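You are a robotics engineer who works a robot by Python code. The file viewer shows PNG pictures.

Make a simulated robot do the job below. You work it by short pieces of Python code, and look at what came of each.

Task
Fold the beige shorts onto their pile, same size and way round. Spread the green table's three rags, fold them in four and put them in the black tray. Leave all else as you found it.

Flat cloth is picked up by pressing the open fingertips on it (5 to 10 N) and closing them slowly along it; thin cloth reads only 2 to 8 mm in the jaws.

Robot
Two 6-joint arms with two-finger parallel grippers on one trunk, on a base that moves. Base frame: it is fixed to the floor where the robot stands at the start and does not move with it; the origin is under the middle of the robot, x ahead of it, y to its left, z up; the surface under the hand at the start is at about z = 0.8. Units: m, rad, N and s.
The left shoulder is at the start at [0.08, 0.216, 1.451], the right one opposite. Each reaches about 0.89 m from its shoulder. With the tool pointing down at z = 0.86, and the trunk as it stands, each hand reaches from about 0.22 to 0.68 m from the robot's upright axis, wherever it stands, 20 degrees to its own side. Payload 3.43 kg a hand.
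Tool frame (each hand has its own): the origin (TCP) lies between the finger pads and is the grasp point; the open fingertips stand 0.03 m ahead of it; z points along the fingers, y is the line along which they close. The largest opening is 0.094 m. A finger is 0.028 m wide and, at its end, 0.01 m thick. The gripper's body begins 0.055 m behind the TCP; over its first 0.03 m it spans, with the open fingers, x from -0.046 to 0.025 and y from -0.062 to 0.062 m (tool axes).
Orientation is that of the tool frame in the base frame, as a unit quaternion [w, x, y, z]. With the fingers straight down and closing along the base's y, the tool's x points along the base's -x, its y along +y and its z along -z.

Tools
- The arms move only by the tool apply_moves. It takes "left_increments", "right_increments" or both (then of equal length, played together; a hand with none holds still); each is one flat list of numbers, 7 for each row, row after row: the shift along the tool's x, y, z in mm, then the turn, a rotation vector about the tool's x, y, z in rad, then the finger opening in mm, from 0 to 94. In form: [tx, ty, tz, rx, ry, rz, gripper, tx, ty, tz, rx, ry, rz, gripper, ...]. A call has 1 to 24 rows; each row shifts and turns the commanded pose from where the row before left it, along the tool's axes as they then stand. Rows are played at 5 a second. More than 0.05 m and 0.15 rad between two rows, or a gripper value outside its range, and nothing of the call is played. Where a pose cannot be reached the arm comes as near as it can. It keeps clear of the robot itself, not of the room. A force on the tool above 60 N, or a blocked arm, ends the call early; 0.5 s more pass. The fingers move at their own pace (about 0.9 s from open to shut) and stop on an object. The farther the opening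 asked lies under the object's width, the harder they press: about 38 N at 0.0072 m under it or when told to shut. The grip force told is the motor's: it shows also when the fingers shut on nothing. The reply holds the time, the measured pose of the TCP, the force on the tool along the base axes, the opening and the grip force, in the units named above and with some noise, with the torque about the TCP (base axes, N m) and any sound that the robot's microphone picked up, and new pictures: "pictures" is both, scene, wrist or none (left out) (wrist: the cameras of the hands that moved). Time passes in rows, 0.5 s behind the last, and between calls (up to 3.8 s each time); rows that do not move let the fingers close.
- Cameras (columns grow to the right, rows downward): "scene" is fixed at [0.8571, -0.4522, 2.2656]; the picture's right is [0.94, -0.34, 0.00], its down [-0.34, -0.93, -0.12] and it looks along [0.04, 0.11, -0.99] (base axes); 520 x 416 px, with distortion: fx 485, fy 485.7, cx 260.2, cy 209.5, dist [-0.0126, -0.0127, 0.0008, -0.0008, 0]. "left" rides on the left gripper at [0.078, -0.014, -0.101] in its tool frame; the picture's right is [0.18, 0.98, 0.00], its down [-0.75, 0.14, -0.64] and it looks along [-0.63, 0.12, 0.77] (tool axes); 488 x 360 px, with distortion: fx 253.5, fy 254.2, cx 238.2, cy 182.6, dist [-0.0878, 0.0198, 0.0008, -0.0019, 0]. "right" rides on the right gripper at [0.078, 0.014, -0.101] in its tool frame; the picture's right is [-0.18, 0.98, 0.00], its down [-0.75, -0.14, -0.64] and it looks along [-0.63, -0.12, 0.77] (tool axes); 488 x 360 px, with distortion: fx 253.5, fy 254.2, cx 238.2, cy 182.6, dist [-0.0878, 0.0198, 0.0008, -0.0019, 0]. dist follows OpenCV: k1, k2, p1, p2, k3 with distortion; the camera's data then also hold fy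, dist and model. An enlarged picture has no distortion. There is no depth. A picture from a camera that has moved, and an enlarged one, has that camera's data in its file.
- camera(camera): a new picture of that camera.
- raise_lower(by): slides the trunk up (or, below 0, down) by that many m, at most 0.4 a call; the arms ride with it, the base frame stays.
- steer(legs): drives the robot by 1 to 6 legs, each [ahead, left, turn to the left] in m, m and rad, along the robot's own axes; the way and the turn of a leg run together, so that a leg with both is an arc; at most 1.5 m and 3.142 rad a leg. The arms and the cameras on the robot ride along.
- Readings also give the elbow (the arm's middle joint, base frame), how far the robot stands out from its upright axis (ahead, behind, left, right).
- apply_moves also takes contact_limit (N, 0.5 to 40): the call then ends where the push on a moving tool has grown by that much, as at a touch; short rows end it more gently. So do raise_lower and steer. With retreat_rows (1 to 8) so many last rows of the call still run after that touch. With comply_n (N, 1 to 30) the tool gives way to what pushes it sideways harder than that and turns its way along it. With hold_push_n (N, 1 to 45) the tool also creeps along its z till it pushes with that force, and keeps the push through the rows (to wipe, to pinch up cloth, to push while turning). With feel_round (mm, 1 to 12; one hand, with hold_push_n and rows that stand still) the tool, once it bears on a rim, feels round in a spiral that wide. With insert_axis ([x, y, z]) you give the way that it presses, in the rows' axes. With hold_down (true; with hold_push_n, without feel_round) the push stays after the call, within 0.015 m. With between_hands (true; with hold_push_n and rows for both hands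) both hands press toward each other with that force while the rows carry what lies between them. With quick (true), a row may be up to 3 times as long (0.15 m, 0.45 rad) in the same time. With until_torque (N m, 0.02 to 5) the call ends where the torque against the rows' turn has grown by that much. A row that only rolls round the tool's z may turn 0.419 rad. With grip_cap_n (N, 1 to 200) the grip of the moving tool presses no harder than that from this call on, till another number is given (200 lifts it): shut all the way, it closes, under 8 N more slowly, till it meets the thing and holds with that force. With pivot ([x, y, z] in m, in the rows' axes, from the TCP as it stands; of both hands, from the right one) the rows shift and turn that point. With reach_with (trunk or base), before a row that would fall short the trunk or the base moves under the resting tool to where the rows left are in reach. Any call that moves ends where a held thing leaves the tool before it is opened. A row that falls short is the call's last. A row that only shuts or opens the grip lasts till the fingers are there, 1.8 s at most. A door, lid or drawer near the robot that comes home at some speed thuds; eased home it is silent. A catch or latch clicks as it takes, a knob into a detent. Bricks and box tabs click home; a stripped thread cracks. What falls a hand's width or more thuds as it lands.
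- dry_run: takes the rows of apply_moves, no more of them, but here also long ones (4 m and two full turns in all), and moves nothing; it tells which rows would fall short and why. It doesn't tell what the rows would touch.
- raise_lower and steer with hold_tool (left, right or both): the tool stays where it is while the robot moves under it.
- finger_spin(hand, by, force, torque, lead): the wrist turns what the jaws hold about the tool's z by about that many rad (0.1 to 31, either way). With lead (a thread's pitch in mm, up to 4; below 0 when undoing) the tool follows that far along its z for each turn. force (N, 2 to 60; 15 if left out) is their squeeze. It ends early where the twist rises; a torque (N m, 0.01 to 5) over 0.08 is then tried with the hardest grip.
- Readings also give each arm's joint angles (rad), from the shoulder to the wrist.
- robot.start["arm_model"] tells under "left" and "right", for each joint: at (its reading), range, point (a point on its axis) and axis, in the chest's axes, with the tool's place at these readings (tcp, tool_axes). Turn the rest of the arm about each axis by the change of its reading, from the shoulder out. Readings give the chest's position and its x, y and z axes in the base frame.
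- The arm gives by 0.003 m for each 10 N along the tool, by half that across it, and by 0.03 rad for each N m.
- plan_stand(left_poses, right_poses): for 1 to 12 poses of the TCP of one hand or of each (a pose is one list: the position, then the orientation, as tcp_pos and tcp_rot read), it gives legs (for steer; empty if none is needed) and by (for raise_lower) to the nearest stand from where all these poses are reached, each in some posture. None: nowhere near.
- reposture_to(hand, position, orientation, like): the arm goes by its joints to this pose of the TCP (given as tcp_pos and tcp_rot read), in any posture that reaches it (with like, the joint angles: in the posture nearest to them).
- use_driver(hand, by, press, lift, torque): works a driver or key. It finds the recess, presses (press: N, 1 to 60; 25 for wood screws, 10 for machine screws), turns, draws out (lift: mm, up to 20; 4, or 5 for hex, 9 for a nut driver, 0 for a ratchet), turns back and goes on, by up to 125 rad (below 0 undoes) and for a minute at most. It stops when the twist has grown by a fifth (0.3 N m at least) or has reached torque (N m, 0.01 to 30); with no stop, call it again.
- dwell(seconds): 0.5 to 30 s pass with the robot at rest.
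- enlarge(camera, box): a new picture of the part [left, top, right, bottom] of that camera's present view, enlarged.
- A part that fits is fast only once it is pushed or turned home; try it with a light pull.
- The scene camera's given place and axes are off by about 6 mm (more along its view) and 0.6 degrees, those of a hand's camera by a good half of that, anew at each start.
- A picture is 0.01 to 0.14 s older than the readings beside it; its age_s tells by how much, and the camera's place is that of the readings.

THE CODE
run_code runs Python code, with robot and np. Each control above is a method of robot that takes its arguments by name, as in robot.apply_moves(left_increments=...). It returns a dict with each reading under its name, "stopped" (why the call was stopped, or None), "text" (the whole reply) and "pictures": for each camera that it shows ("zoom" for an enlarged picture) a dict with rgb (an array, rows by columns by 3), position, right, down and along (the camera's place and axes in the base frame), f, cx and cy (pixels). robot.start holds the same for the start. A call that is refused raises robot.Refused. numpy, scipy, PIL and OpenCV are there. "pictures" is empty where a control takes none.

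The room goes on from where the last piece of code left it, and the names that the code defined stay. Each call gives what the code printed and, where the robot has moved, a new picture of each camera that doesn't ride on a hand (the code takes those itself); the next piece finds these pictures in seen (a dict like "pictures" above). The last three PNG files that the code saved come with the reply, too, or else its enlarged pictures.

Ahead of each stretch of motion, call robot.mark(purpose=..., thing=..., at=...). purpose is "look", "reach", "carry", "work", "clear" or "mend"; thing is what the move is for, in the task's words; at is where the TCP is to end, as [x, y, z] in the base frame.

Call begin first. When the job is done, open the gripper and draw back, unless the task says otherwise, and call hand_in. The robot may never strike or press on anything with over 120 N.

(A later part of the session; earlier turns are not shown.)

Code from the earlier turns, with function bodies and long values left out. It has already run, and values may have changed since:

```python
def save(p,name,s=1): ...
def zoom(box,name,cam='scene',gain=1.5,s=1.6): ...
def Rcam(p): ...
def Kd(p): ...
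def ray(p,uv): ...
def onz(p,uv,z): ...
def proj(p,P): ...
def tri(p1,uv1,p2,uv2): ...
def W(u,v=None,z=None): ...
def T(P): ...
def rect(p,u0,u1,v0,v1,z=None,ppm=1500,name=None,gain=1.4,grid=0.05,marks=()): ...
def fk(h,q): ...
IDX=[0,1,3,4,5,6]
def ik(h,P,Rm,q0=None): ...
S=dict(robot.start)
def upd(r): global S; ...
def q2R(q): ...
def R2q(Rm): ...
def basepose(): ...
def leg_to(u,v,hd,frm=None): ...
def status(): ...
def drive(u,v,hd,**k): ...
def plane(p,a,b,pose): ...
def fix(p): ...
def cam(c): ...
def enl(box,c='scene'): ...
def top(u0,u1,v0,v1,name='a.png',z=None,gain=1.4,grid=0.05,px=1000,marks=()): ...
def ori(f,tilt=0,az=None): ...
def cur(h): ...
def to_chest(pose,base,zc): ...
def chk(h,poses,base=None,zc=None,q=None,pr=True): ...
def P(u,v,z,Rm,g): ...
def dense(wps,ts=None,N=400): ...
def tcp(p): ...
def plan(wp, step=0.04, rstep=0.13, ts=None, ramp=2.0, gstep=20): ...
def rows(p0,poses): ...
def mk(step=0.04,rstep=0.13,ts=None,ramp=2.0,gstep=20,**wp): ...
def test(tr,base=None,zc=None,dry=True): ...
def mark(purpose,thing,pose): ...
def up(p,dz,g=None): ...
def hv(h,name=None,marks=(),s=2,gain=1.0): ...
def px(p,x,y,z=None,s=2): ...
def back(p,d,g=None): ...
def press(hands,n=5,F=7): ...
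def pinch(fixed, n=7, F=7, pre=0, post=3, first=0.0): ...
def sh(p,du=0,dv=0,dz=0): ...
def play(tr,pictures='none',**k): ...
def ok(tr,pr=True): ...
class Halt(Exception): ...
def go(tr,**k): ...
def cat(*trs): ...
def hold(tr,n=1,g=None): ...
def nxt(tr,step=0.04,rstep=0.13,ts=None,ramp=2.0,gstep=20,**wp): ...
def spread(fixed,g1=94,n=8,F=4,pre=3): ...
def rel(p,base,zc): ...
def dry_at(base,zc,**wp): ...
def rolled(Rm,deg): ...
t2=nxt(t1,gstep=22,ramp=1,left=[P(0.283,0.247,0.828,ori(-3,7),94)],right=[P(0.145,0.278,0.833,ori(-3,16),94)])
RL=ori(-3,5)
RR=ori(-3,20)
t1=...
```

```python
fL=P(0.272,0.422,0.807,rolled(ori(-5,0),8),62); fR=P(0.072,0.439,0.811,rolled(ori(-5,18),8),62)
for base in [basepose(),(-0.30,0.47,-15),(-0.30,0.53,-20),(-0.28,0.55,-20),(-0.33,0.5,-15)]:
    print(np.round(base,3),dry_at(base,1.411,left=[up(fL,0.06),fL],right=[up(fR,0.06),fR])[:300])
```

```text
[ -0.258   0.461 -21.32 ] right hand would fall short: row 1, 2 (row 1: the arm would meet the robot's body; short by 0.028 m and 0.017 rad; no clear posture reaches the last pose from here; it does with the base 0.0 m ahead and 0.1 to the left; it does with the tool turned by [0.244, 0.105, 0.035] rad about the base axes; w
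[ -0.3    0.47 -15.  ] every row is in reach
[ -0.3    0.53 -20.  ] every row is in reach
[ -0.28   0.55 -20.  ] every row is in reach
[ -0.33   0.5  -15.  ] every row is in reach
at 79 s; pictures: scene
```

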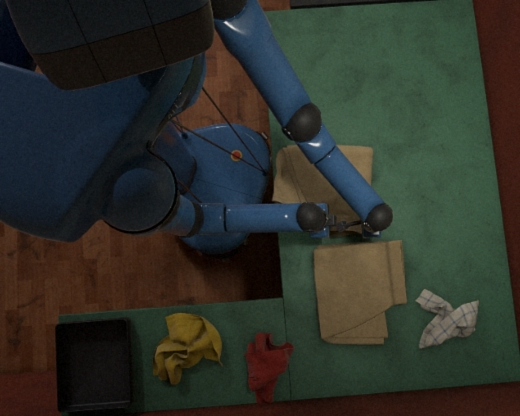

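```python
B3=(-0.295,0.50,-18)
fR=P(0.072,0.439,0.811,rolled(ori(-5,15),8),62)
print(dry_at(B3,1.411,left=[up(fL,0.07),fL],right=[up(fR,0.07),fR])[:300])
aL=rel(up(fL,0.07),B3,1.411); aR=rel(up(fR,0.07),B3,1.411); print(aL[0],aR[0])
mark('reach','beige shorts',fL)
t1=mk(left=[up(cur('left'),0.05),aL],right=[up(cur('right'),0.05),aR],ts=[0,1,4])
go(t1); r=drive(*B3); print(r['stopped']); status()
pl=hv('left');pr=hv('right',gain=1.2); zs=top(-0.05,0.45,0.1,0.6);
```

```text
every row is in reach
[0.30361916 0.35040277 0.8772    ] [0.10493952 0.37895802 0.8812    ]
None
t 82.9 stopped None base [ -0.297   0.498 -17.711] chest z 1.4112
left tcp [0.2699 0.4284 0.9072] z [-0.01 -0.15 -0.99] y [ 0.08  0.99 -0.15] F [0.2 1.  1.4] w 0.0623 gf 0.1 q [-0.17  0.37  0.    1.39  0.13 -1.7   0.42] elb [-0.01  0.6   1.09]
right tcp [0.063  0.4466 0.9111] z [ 0.25 -0.17 -0.95] y [ 0.13  0.98 -0.14] F [1.3 2.3 0.2] w 0.0615 gf 0.1 q [-0.92  0.04  0.    1.82 -0.28 -1.74  0.65] elb [-0.24  0.3   1.05]
at 83 s; pictures: scene, l.png, r.png, a.png
```

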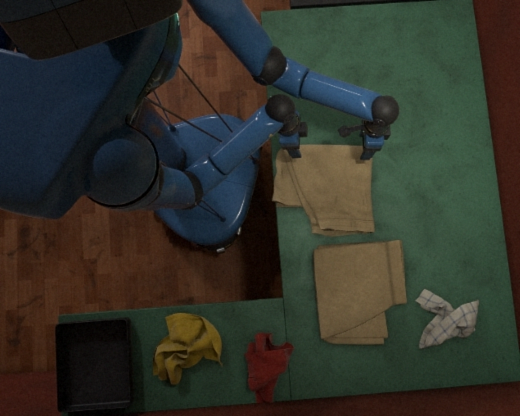

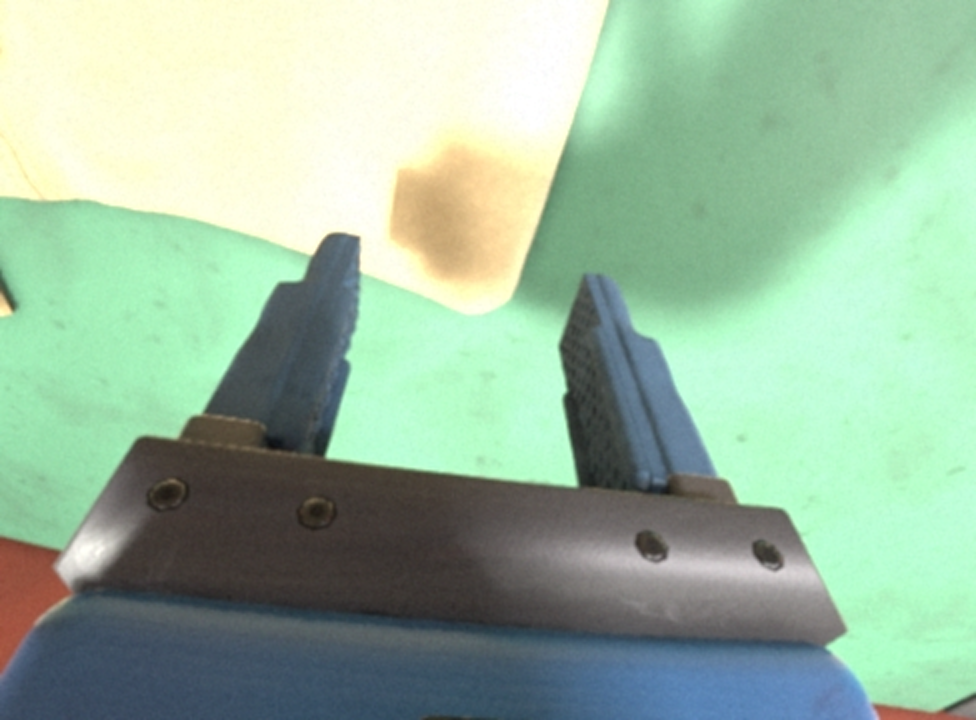

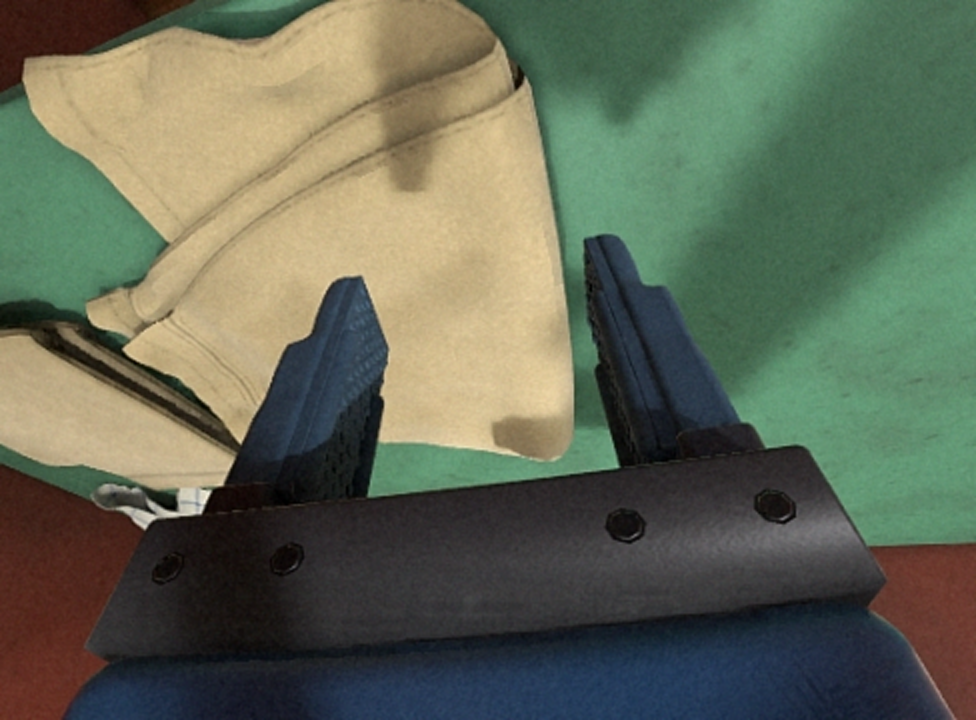

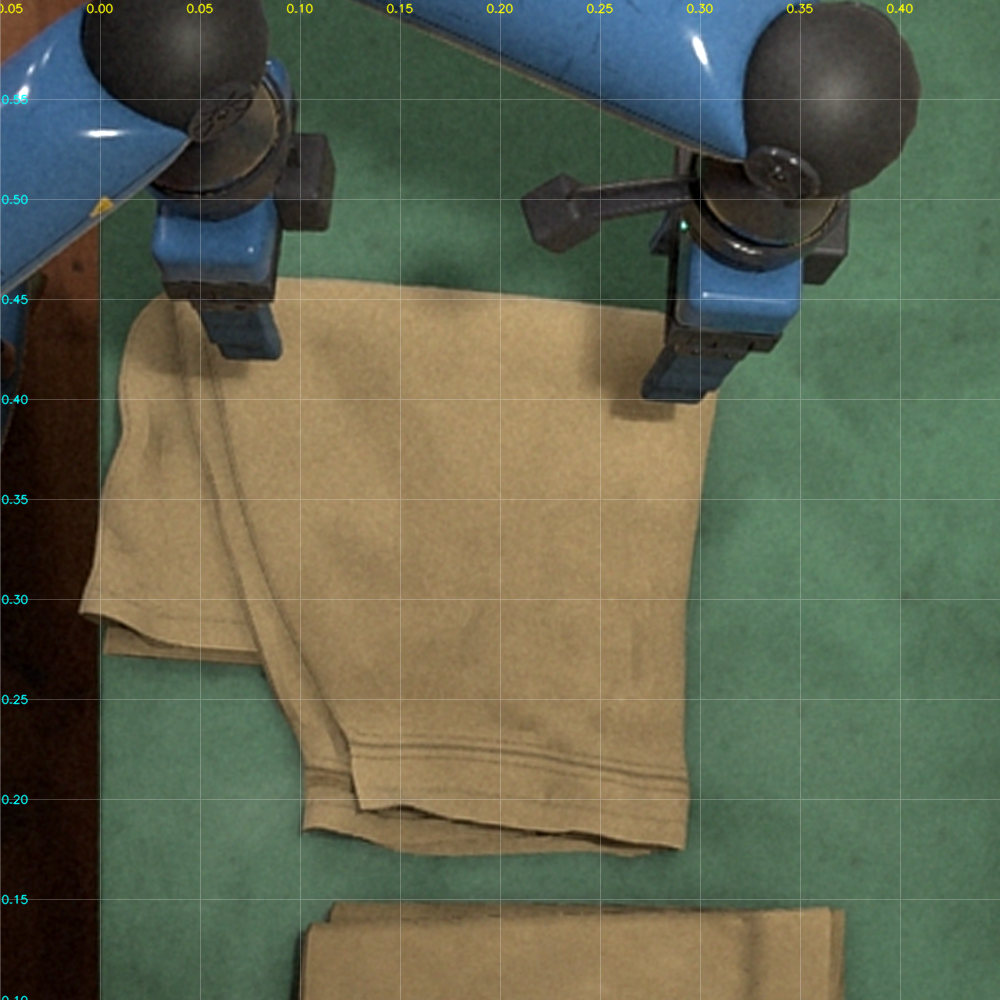

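```python
print(px(pl,512,297,0.81),px(pl,607,3,0.81),px(pr,528,80,0.81),px(pr,560,250,0.81))
fL=P(0.274,0.420,0.810,rolled(ori(-5,0),9),62); fR=P(0.073,0.438,0.813,rolled(ori(-5,15),9),62)
go(mk(step=0.025,left=[back(fL,0.02),fL],right=[back(fR,0.02),fR]))
mark('work','beige shorts',fL)
press(['left','right'],4,F=6); status(); print(cur('left')[0],cur('right')[0])
def edge_close(h,sg,dz,gmin,romax,n=9,post=4):
    # the finger on side -sg stays; the other one (side sg) keeps dz lower while it closes
    c=cur(h); g0=c[2]; E=c[0]-sg*c[1][:,1]*g0/2000; r0=np.degrees(np.arcsin(-sg*c[1][2,1])); ps=[]
    for i in range(n+post):
        g=max(0,g0*(1-(i+1)/n)); ge=max(g,gmin)
        ro=max(r0,min(romax,np.degrees(np.arcsin(min(1,dz/ge)))))
        Rm=rolled(c[1],sg*(ro-r0)); ps.append((E+sg*Rm[:,1]*ge/2000,Rm,g))
    return ps
tr={h:edge_close(h,1,9.7,18,22) for h in('left','right')}
go(tr,hold_push_n=6); status()
pl=hv('left');pr=hv('right',gain=1.3); top(-0.05,0.45,0.1,0.6);
```

```text
[0.3108 0.4349 0.81  ] [0.1963 0.45   0.81  ] [0.048  0.4592 0.81  ] [0.1282 0.4555 0.81  ]
  >> ['left_mean force: [-0.4, 1.04, 1.71]', 'right_mean force: [0.36, 0.28, 2.47]']
t 86.0 stopped None base [ -0.297   0.499 -17.825] chest z 1.4113
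left tcp [0.276  0.4208 0.8359] z [-0.01 -0.15 -0.99] y [ 0.09  0.99 -0.15] F [-1.7  0.7  5.5] w 0.0621 gf 0.0 q [-0.17  0.4   0.    1.12  0.14 -1.46  0.39] elb [0.   0.6  1.09]
right tcp [0.0682 0.4405 0.8381] z [ 0.24 -0.18 -0.95] y [ 0.13  0.98 -0.15] F [-0.2 -0.3  4.8] w 0.0612 gf 0.0 q [-0.91  0.04  0.    1.6  -0.29 -1.53  0.7 ] elb [-0.24  0.3   1.05]
[0.27561406 0.4163353  0.80623868] [0.0755195  0.43517635 0.80948205]
  >> ['left_mean force: [-2.48, 1.11, 6.18]', 'right_mean force: [3.9, -1.96, 7.91]']
t 89.1 stopped None base [ -0.297   0.499 -17.825] chest z 1.4112
left tcp [0.2733 0.4058 0.8365] z [-0.04 -0.38 -0.92] y [ 0.08  0.92 -0.39] F [-2.7  0.2  6.1] w 0.0101 gf 38.4 q [-0.11  0.37  0.    1.13  0.38 -1.38  0.28] elb [-0.    0.61  1.09]
right tcp [0.0673 0.4264 0.8394] z [ 0.21 -0.4  -0.89] y [ 0.18  0.91 -0.37] F [ 4.3 -0.1  8.7] w 0.0136 gf 37.1 q [-0.97  0.1   0.    1.48 -0.46 -1.66  0.77] elb [-0.23  0.31  1.06]
at 89 s; pictures: scene, l.png, r.png, a.png
```

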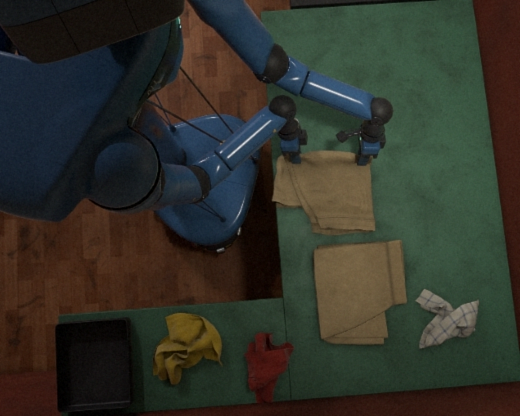

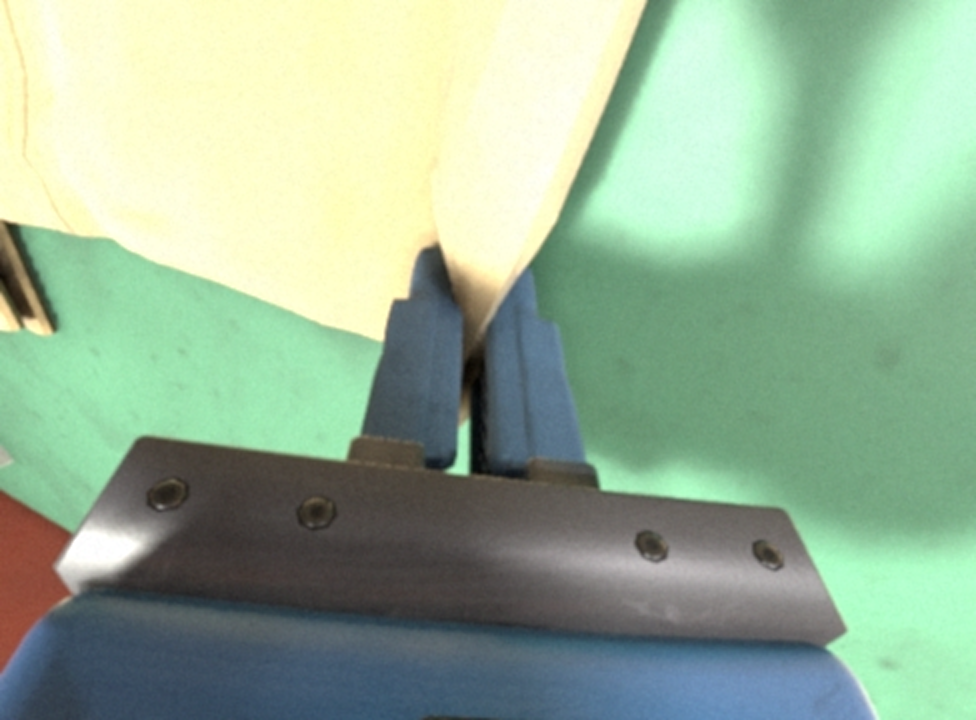

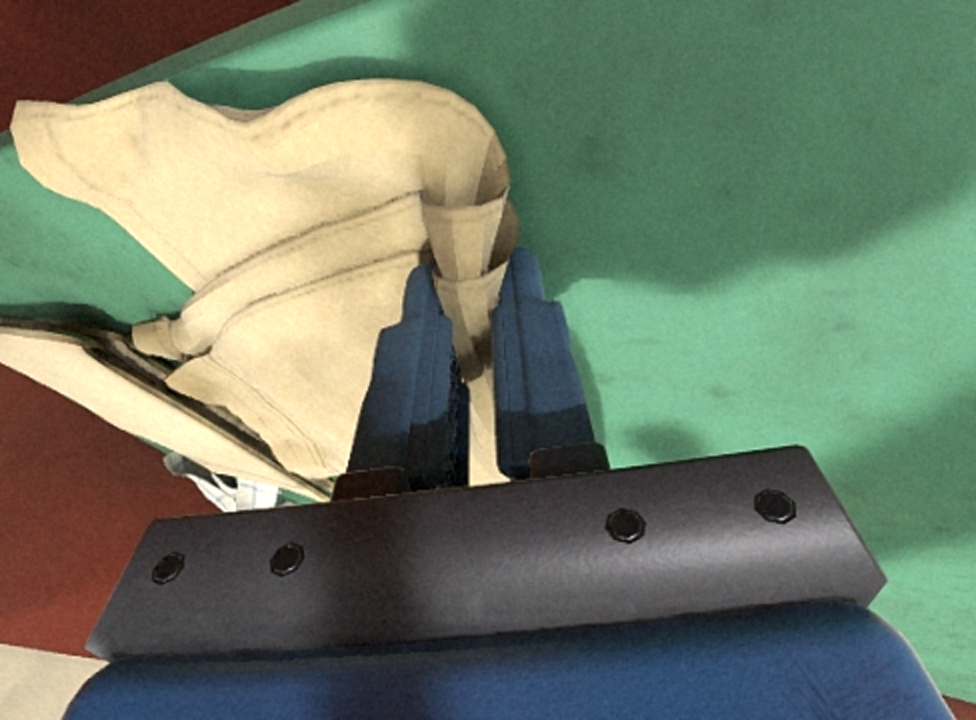

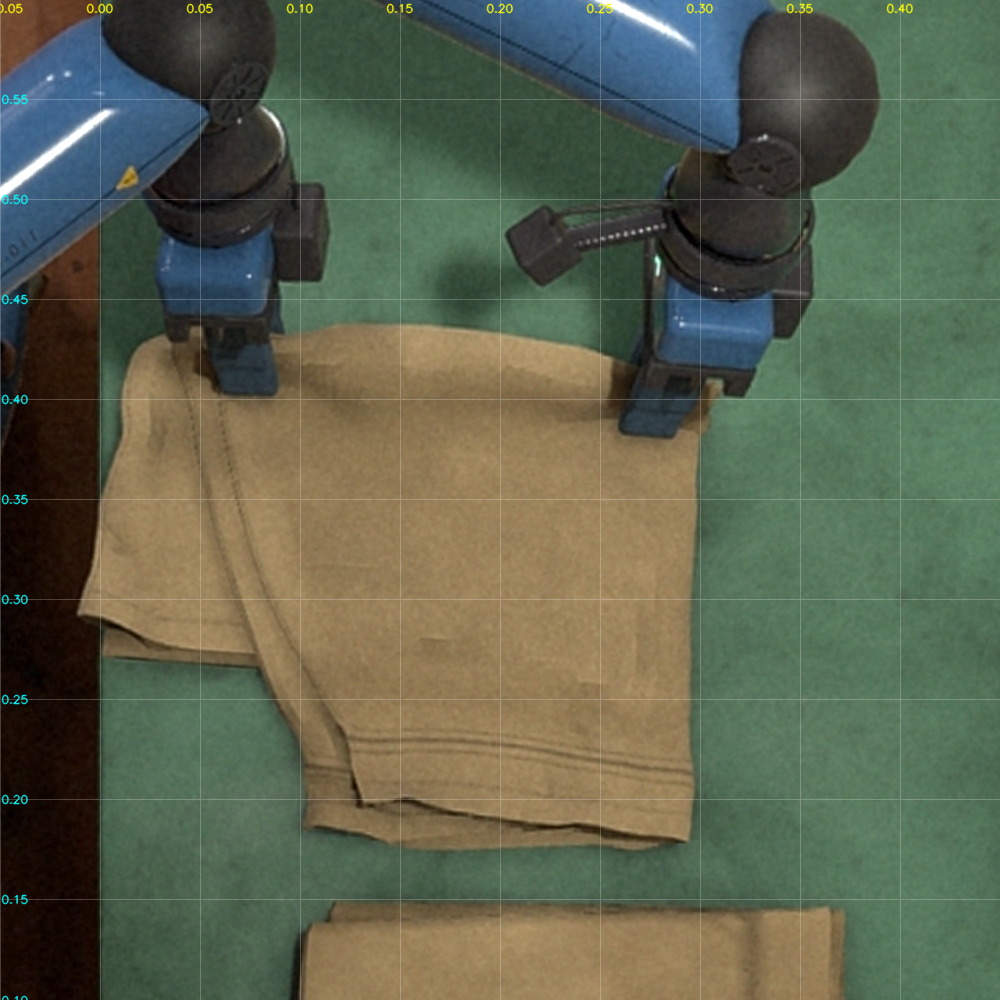

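```python
cl,cr=cur('left'),cur('right'); print(cl[0],cr[0]); D=np.linalg.norm((cl[0]-cr[0])[:2]); psi0=np.degrees(np.arctan2(*(cl[0]-cr[0])[[1,0]])); print(D,psi0)
def pk(u,v,z,psi,ro,tl=0,tr_=8,g=0):
    d=np.array([np.cos(np.radians(psi)),np.sin(np.radians(psi)),0])*D/2; c=np.array([u,v,z])
    return (c+d,rolled(ori(psi+0.8,tl),ro),float(g)),(c-d,rolled(ori(psi+0.8,tr_),ro),float(g))
def LR(lst): return dict(left=[a for a,b in lst],right=[b for a,b in lst])
B4=(-0.29,0.24,-24)
lay=[pk(0.40,0.022,1.10,87,28),pk(0.395,0.022,1.06,87,28),pk(0.33,0.022,1.015,87,30),pk(0.25,0.022,0.955,87,34),pk(0.18,0.022,0.897,87,40),pk(0.142,0.022,0.866,87,45)]
print(dry_at(B4,1.50,**LR(lay))[:600])
for h,w in LR(lay).items(): chk(h,w,B4,1.50)
e=[rel(p,B4,1.411) for p in lay[0]]; print(e[0][0],e[1][0])
lift=[pk(0.175,0.39,0.90,psi0,22,0,15),pk(0.21,0.37,1.0,5,20,5,20),pk(0.30,0.37,1.08,45,24,3,16),tuple(e)]
print(dry_at(basepose(),1.50,**LR(lift))[:600])
for h,w in LR(lift).items(): chk(h,w,basepose(),1.50)
```

```text
[0.27208804 0.39432452 0.80882595] [0.07360842 0.41431357 0.81266685]
0.19948363796023846 -5.750915606788009
every row is in reach
l 0 [0.405 0.122 1.1  ] err 0.0000 q [-0.16  0.5   1.53 -0.25 -1.6   2.05] mg 0.41 elb [0.04 0.29 1.2 ]
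l 1 [0.4   0.122 1.06 ] err 0.0000 q [-0.17  0.46  1.47 -0.25 -1.5   2.08] mg 0.50 elb [0.03 0.3  1.19]
l 2 [0.335 0.122 1.015] err 0.0000 q [-0.26  0.27  1.6  -0.31 -1.44  2.18] mg 0.56 elb [-0.03  0.32  1.16]
l 3 [0.255 0.122 0.955] err 0.0000 q [-0.41  0.05  1.66 -0.43 -1.3   2.39] mg 0.61 elb [-0.09  0.36  1.14]
l 4 [0.185 0.122 0.897] err 0.0000 q [-0.62 -0.08  1.58 -0.63 -1.16  2.73] mg 0.27 elb [-0.13  0.4   1.14]
l 5 [0.147 0.122 0.866] err 0.0000 q [-0.77 -0.11  1.47 -0.8  -1.13  3.  ] mg 0.01 elb [-0.13  0.41  1.14]
r 0 [ 0.395 -0.078  1.1  ] err 0.0000 q [-0.23  0.78  1.02  0.2  -1.34 -1.69] mg 0.67 elb [-0.03 -0.04  1.27]
r 1 [ 0.39  -0.078  1.06 ] err 0.0000 q [-0.23  0.75  0.95  0.21 -1.24 -1.71] mg 0.77 elb [-0.04 -0.04  1.26]
r 2 [ 0.325 -0.078  1.015] err 0.0000 q [-0.2   0.49  1.25  0.22 -1.25 -1.73] mg 0.76 elb [-0.11 -0.03  1.2 ]
r 3 [ 0.245 -0.078  0.955] err 0.0000 q [-0.16  0.21  1.46  0.26 -1.12 -1.8 ] mg 0.89 elb [-0.2  -0.02  1.15]
r 4 [ 0.175 -0.078  0.897] err 0.0000 q [-0.1  -0.02  1.51  0.37 -0.87 -1.95] mg 1.05 elb [-0.28  0.    1.14]
r 5 [ 0.137 -0.078  0.866] err 0.0000 q [-0.05 -0.12  1.47  0.53 -0.68 -2.14] mg 0.86 elb [-0.31  0.01  1.14]
[0.40693784 0.4565151  1.1002    ] [0.41798527 0.2573376  1.1002    ]
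every row is in reach
l 0 [0.274 0.38  0.9  ] err 0.0000 q [-0.14  0.39  1.1   0.37 -1.36  0.31] mg 0.64 elb [-0.    0.61  1.18]
l 1 [0.309 0.379 1.   ] err 0.0000 q [-0.16  0.4   1.42  0.25 -1.55  0.59] mg 0.46 elb [-0.    0.6   1.18]
l 2 [0.371 0.441 1.08 ] err 0.0000 q [-0.07  0.43  1.61  0.11 -1.63  1.2 ] mg 0.38 elb [0.02 0.61 1.19]
l 3 [0.407 0.457 1.1  ] err 0.0000 q [-0.16  0.5   1.53 -0.25 -1.6   2.05] mg 0.41 elb [0.03 0.59 1.2 ]
r 0 [0.076 0.4   0.9  ] err 0.0000 q [-0.93  0.08  1.5  -0.46 -1.65  0.73] mg 0.36 elb [-0.23  0.31  1.14]
r 1 [0.111 0.361 1.   ] err 0.0000 q [-0.79  0.02  1.89 -0.46 -1.7   0.33] mg 0.31 elb [-0.25  0.29  1.14]
r 2 [0.229 0.299 1.08 ] err 0.0000 q [-0.44  0.23  1.88 -0.16 -1.63 -0.66] mg 0.37 elb [-0.17  0.29  1.16]
r 3 [0.418 0.257 1.1  ] err 0.0000 q [-0.23  0.78  1.02  0.2  -1.34 -1.69] mg 0.67 elb [-0.01  0.25  1.27]
at 89 s; pictures: scene
```

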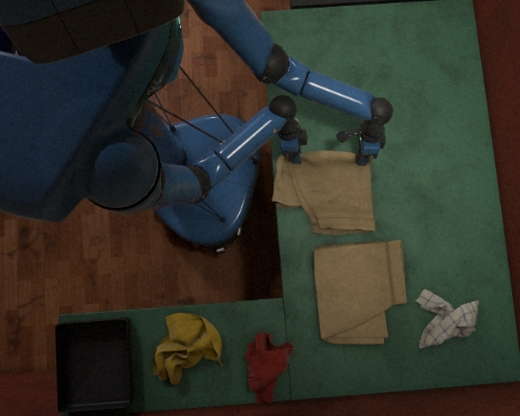

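```python
for B in [(-0.31,0.23,-20),(-0.33,0.23,-16)]:
    for tl in (0,-10):
        o,q=chk('left',[pk(0.25,0.022,0.955,87,34,tl)[0],pk(0.142,0.022,0.866,87,45,tl)[0]],B,1.50,q=np.array([-0.26,0.27,0,1.6,-0.31,-1.44,2.18]),pr=False)
        o2,q2=chk('right',[lay[1][1]],B,1.50,pr=False); print(B,tl,o[:,1].round(2),q[IDX].round(2),q2[IDX].round(2))
B4=(-0.31,0.23,-20)
mark('carry','beige shorts',[0.12,0.12,0.89])
r=upd(robot.raise_lower(by=0.088)); print(r['stopped'])
e=[rel(p,B4,S['chest position'][2]) for p in lay[0]]
t1=mk(step=0.03,rstep=0.10,**LR([pk(0.19,0.36,0.99,0,20,5,20),pk(0.28,0.35,1.08,40,24,3,16),tuple(e)]))
print(len(t1['left'])); go(t1); status()
pl=hv('left');pr=hv('right',gain=1.3)
```

```text
(-0.31, 0.23, -20) 0 [0.66 0.08] [-0.75 -0.08  1.43 -0.78 -1.06  2.92] [-0.18  0.76  0.94  0.2  -1.23 -1.69]
(-0.31, 0.23, -20) -10 [0.67 0.  ] [-0.7  -0.14  1.49 -0.75 -0.9   3.  ] [-0.18  0.76  0.94  0.2  -1.23 -1.69]
(-0.33, 0.23, -16) 0 [0.68 0.13] [-0.74 -0.01  1.36 -0.77 -1.01  2.87] [-0.11  0.78  0.9   0.2  -1.21 -1.7 ]
(-0.33, 0.23, -16) -10 [0.7  0.07] [-0.69 -0.07  1.42 -0.72 -0.85  2.93] [-0.11  0.78  0.9   0.2  -1.21 -1.7 ]
None
21
t 95.6 stopped None base [ -0.297   0.499 -17.825] chest z 1.499
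left tcp [0.4087 0.4174 1.1265] z [ 0.47  0.   -0.88] y [-0.88 -0.   -0.47] F [ 0.4  1.1 -0.7] w 0.0093 gf 34.5 q [-0.2   0.57  0.    1.41 -0.24 -1.55  2.04] elb [0.04 0.57 1.22]
right tcp [0.4044 0.2133 1.1264] z [ 0.47  0.12 -0.87] y [-0.88  0.07 -0.46] F [ 0.9  2.  -1.5] w 0.011 gf 26.6 q [-0.18  0.78  0.    1.03  0.19 -1.34 -1.66] elb [-0.01  0.23  1.27]
at 96 s; pictures: scene, l.png, r.png
```

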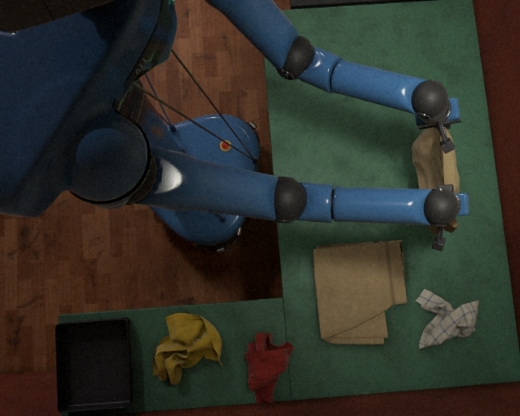

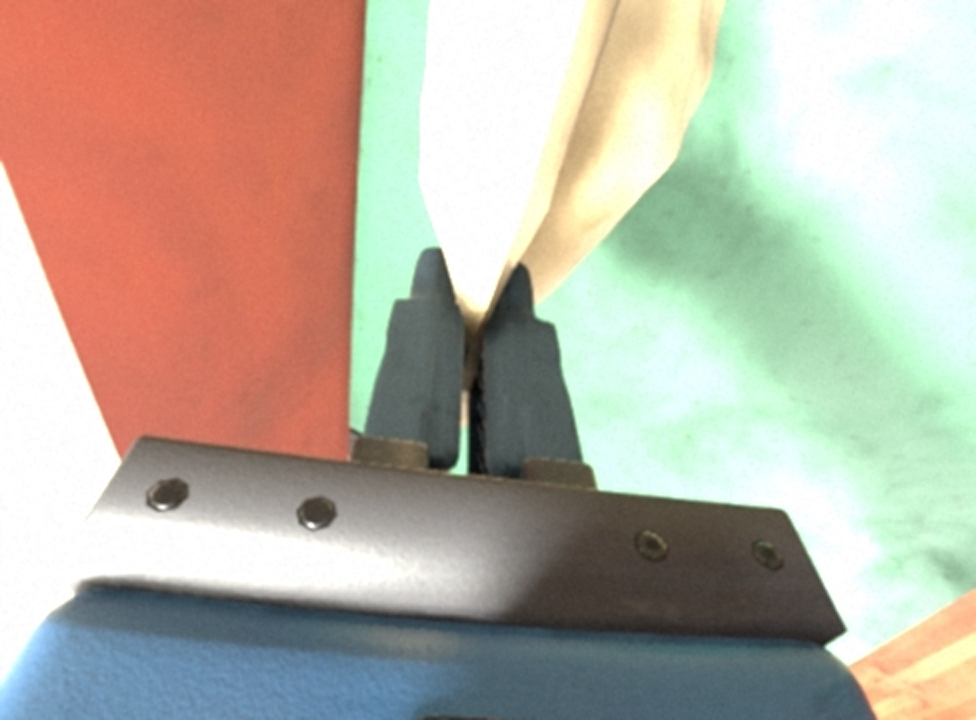

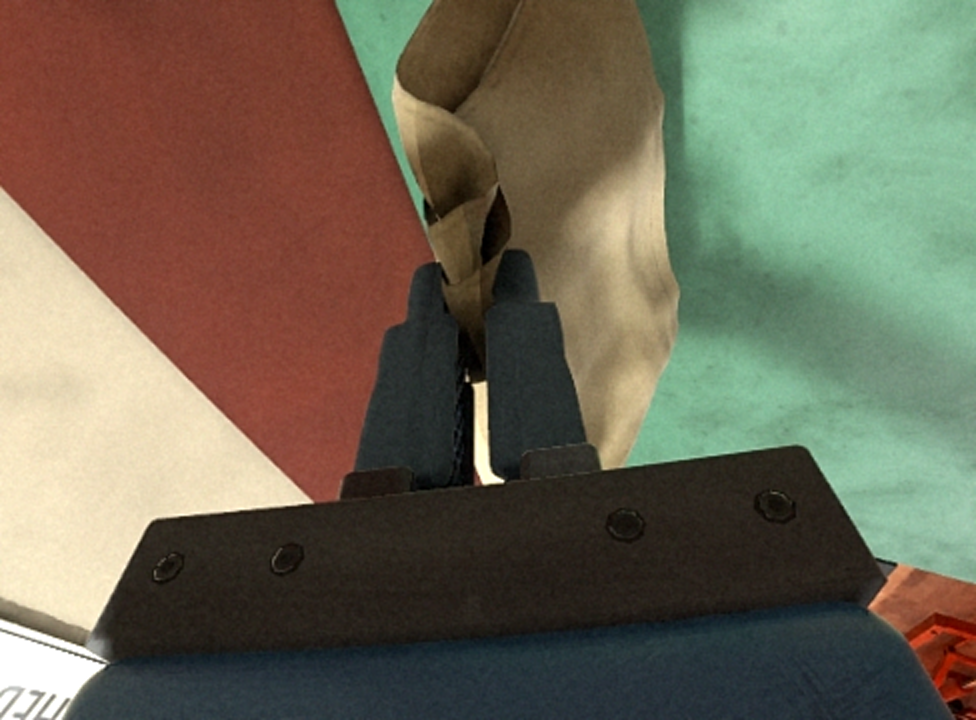

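```python
r=drive(*B4); print(r['stopped']); status()
pl=hv('left');pr=hv('right',gain=1.3); top(0.0,0.65,-0.3,0.3,z=0.84);
```

```text
None
t 100.4 stopped None base [ -0.311   0.233 -20.232] chest z 1.499
left tcp [0.3915 0.1186 1.1264] z [ 0.47 -0.01 -0.88] y [-0.88  0.03 -0.47] F [ 2.3 -0.3 -2.1] w 0.0093 gf 35.4 q [-0.2   0.57  0.    1.41 -0.24 -1.55  2.04] elb [0.03 0.28 1.21]
right tcp [ 0.3797 -0.0855  1.1266] z [ 0.47  0.11 -0.87] y [-0.88  0.11 -0.46] F [0.3 1.8 0.5] w 0.011 gf 27.3 q [-0.18  0.78  0.    1.04  0.19 -1.34 -1.66] elb [-0.03 -0.05  1.27]
at 102 s; pictures: scene, l.png, r.png, a.png
```

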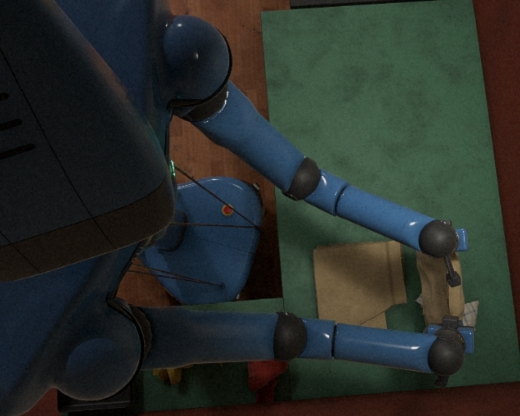

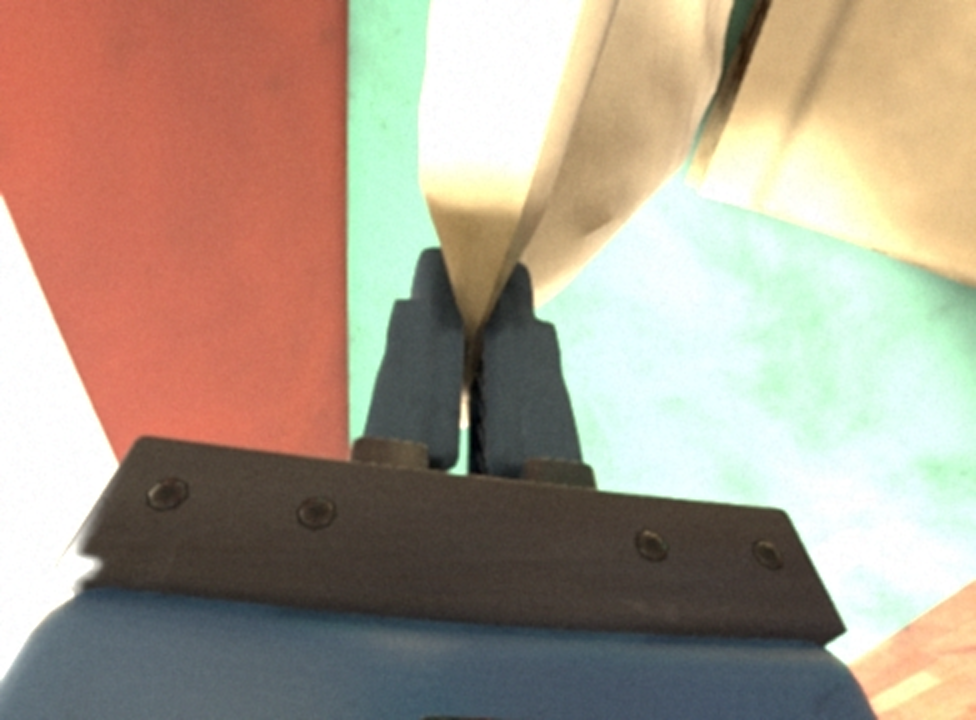

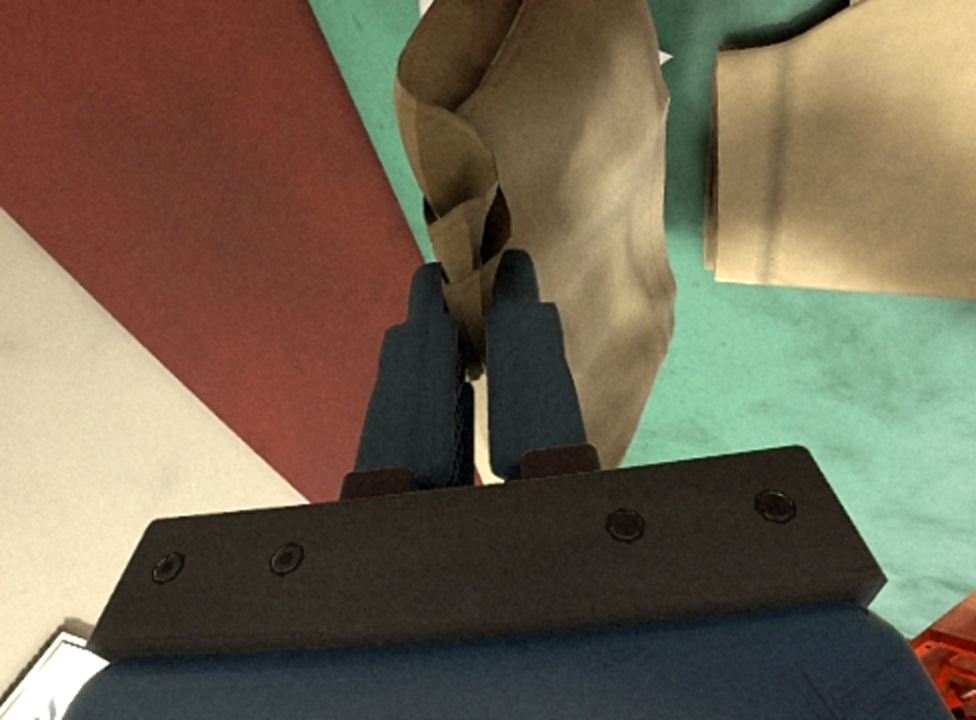

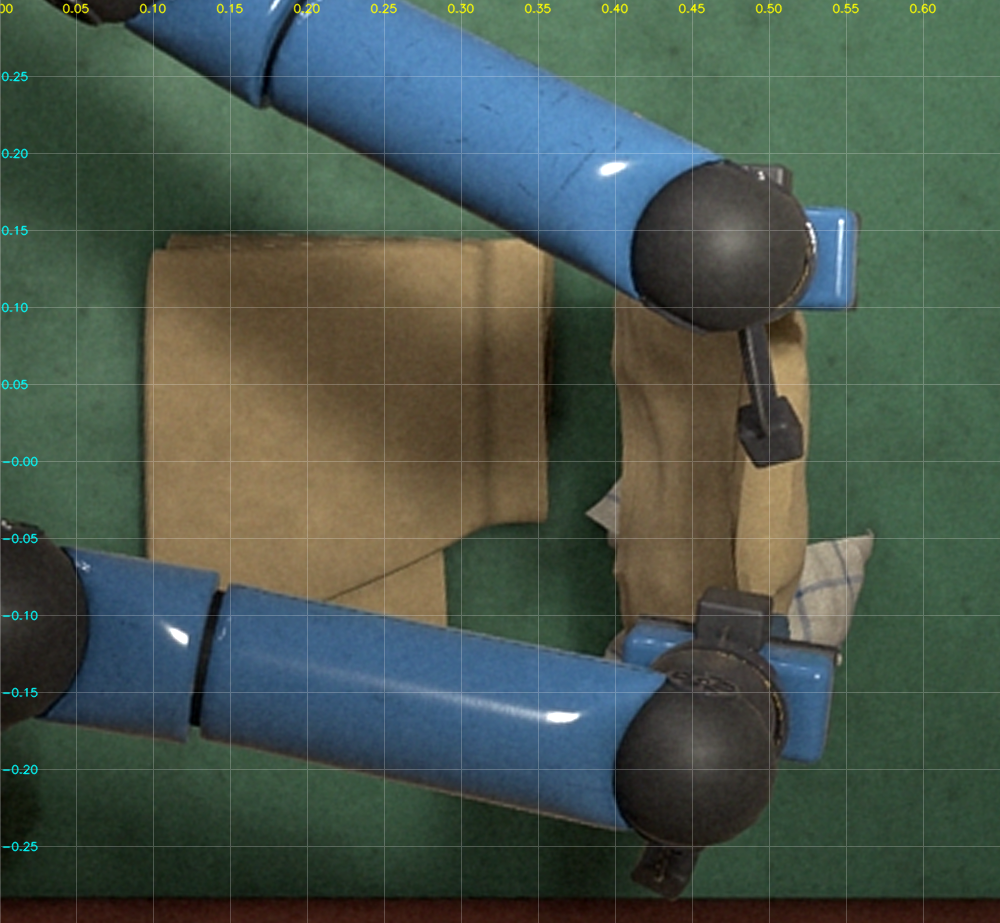

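```python
mark('carry','beige shorts',[0.12,0.12,0.89])
t1=mk(step=0.022,**LR([pk(0.418,0.022,1.065,87,28),pk(0.385,0.022,1.025,87,28),pk(0.345,0.022,0.992,87,29),pk(0.28,0.022,0.972,87,32),pk(0.205,0.022,0.92,87,38),pk(0.165,0.022,0.886,87,42)]))
print(len(t1['left'])); go(t1); status()
pl=hv('left');pr=hv('right',gain=1.3); top(0.0,0.55,-0.25,0.25,z=0.845);
```

```text
19
t 106.2 stopped None base [ -0.311   0.233 -20.232] chest z 1.499
left tcp [0.1496 0.1246 0.9082] z [ 0.66 -0.03 -0.75] y [-0.75  0.02 -0.67] F [ 0.8 -0.6 -1.2] w 0.009 gf 34.3 q [-0.66 -0.07  0.    1.52 -0.67 -1.09  2.75] elb [-0.15  0.39  1.14]
right tcp [ 0.1395 -0.077   0.9088] z [ 0.67  0.08 -0.74] y [-0.74  0.12 -0.66] F [ 1.6  1.2 -1.5] w 0.011 gf 26.7 q [-0.06 -0.07  0.    1.52  0.38 -0.79 -1.95] elb [-0.3  -0.    1.14]
at 108 s; pictures: scene, l.png, r.png, a.png
```

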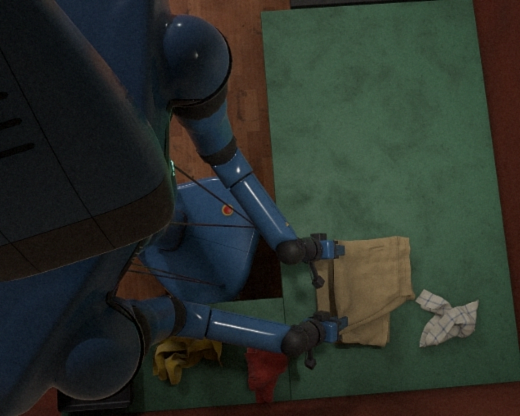

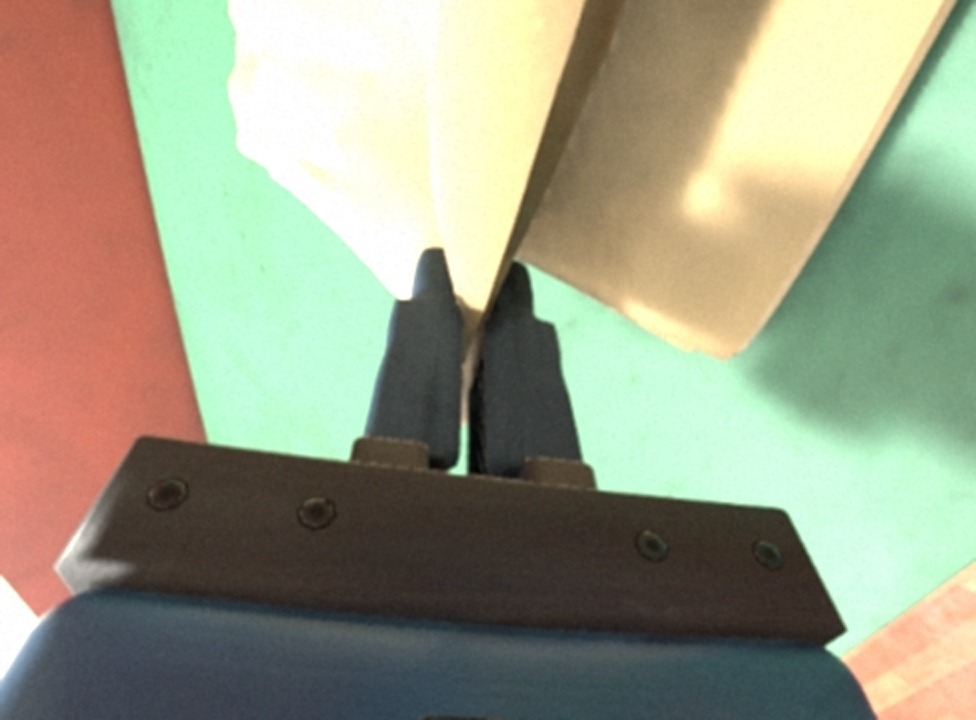

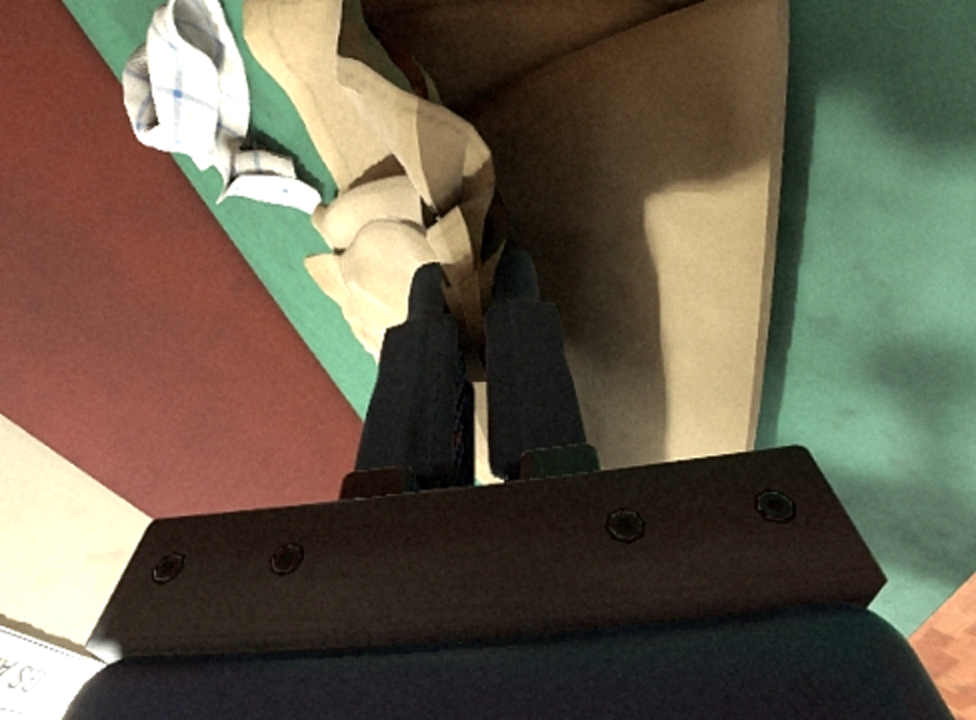

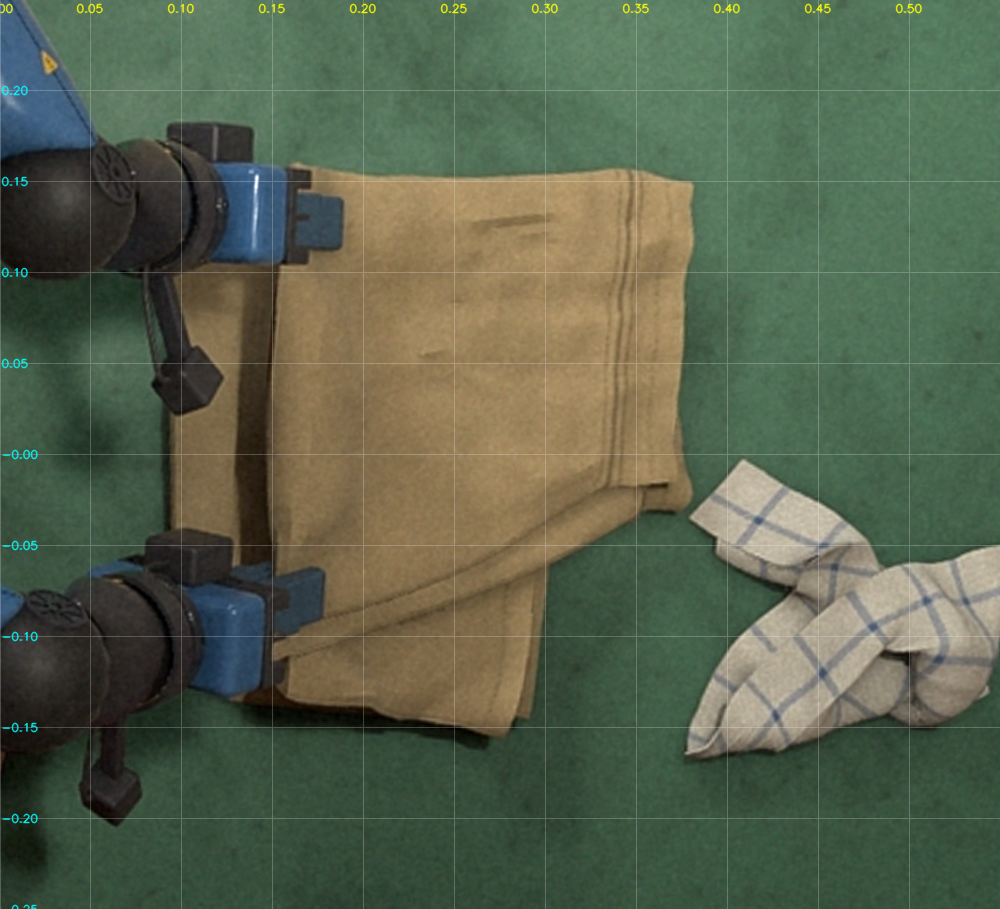

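```python
t1=mk(step=0.014,**LR([pk(0.145,0.016,0.872,87,43),pk(0.134,0.014,0.863,87,44)]))
t2=nxt(t1,ramp=1,gstep=12,**LR([pk(0.137,0.014,0.868,87,44,g=30)]))
t3=nxt(t2,step=0.025,**LR([pk(0.11,0.014,0.870,87,42,g=34),pk(0.075,0.014,0.878,86,34,g=34),pk(0.06,0.02,0.92,82,22,g=34)]))
print(ok(cat(t1,t2,hold(t2,1),t3)))
go(t1); mark('clear','beige shorts',[0.05,0.12,0.95]); go(cat(t2,hold(t2,1),t3)); status()
pl=hv('left');pr=hv('right',gain=1.3); top(0.0,0.55,-0.25,0.25,z=0.85);
```

```text
True
t 116.6 stopped None base [ -0.311   0.233 -20.232] chest z 1.499
left tcp [0.0624 0.1194 0.9472] z [ 0.37 -0.05 -0.93] y [-0.92  0.12 -0.37] F [ 0.1  0.7 -1. ] w 0.0342 gf 0.1 q [-0.74 -0.13  0.    1.82 -0.31 -1.47  2.52] elb [-0.16  0.41  1.14]
right tcp [ 0.0338 -0.0825  0.947 ] z [ 0.39  0.07 -0.92] y [-0.91  0.16 -0.37] F [-0.6  2.2  0.6] w 0.0345 gf 0.0 q [ 0.01 -0.22  0.    1.9   0.21 -1.33 -1.79] elb [-0.35  0.01  1.14]
at 117 s; pictures: scene, l.png, r.png, a.png
```

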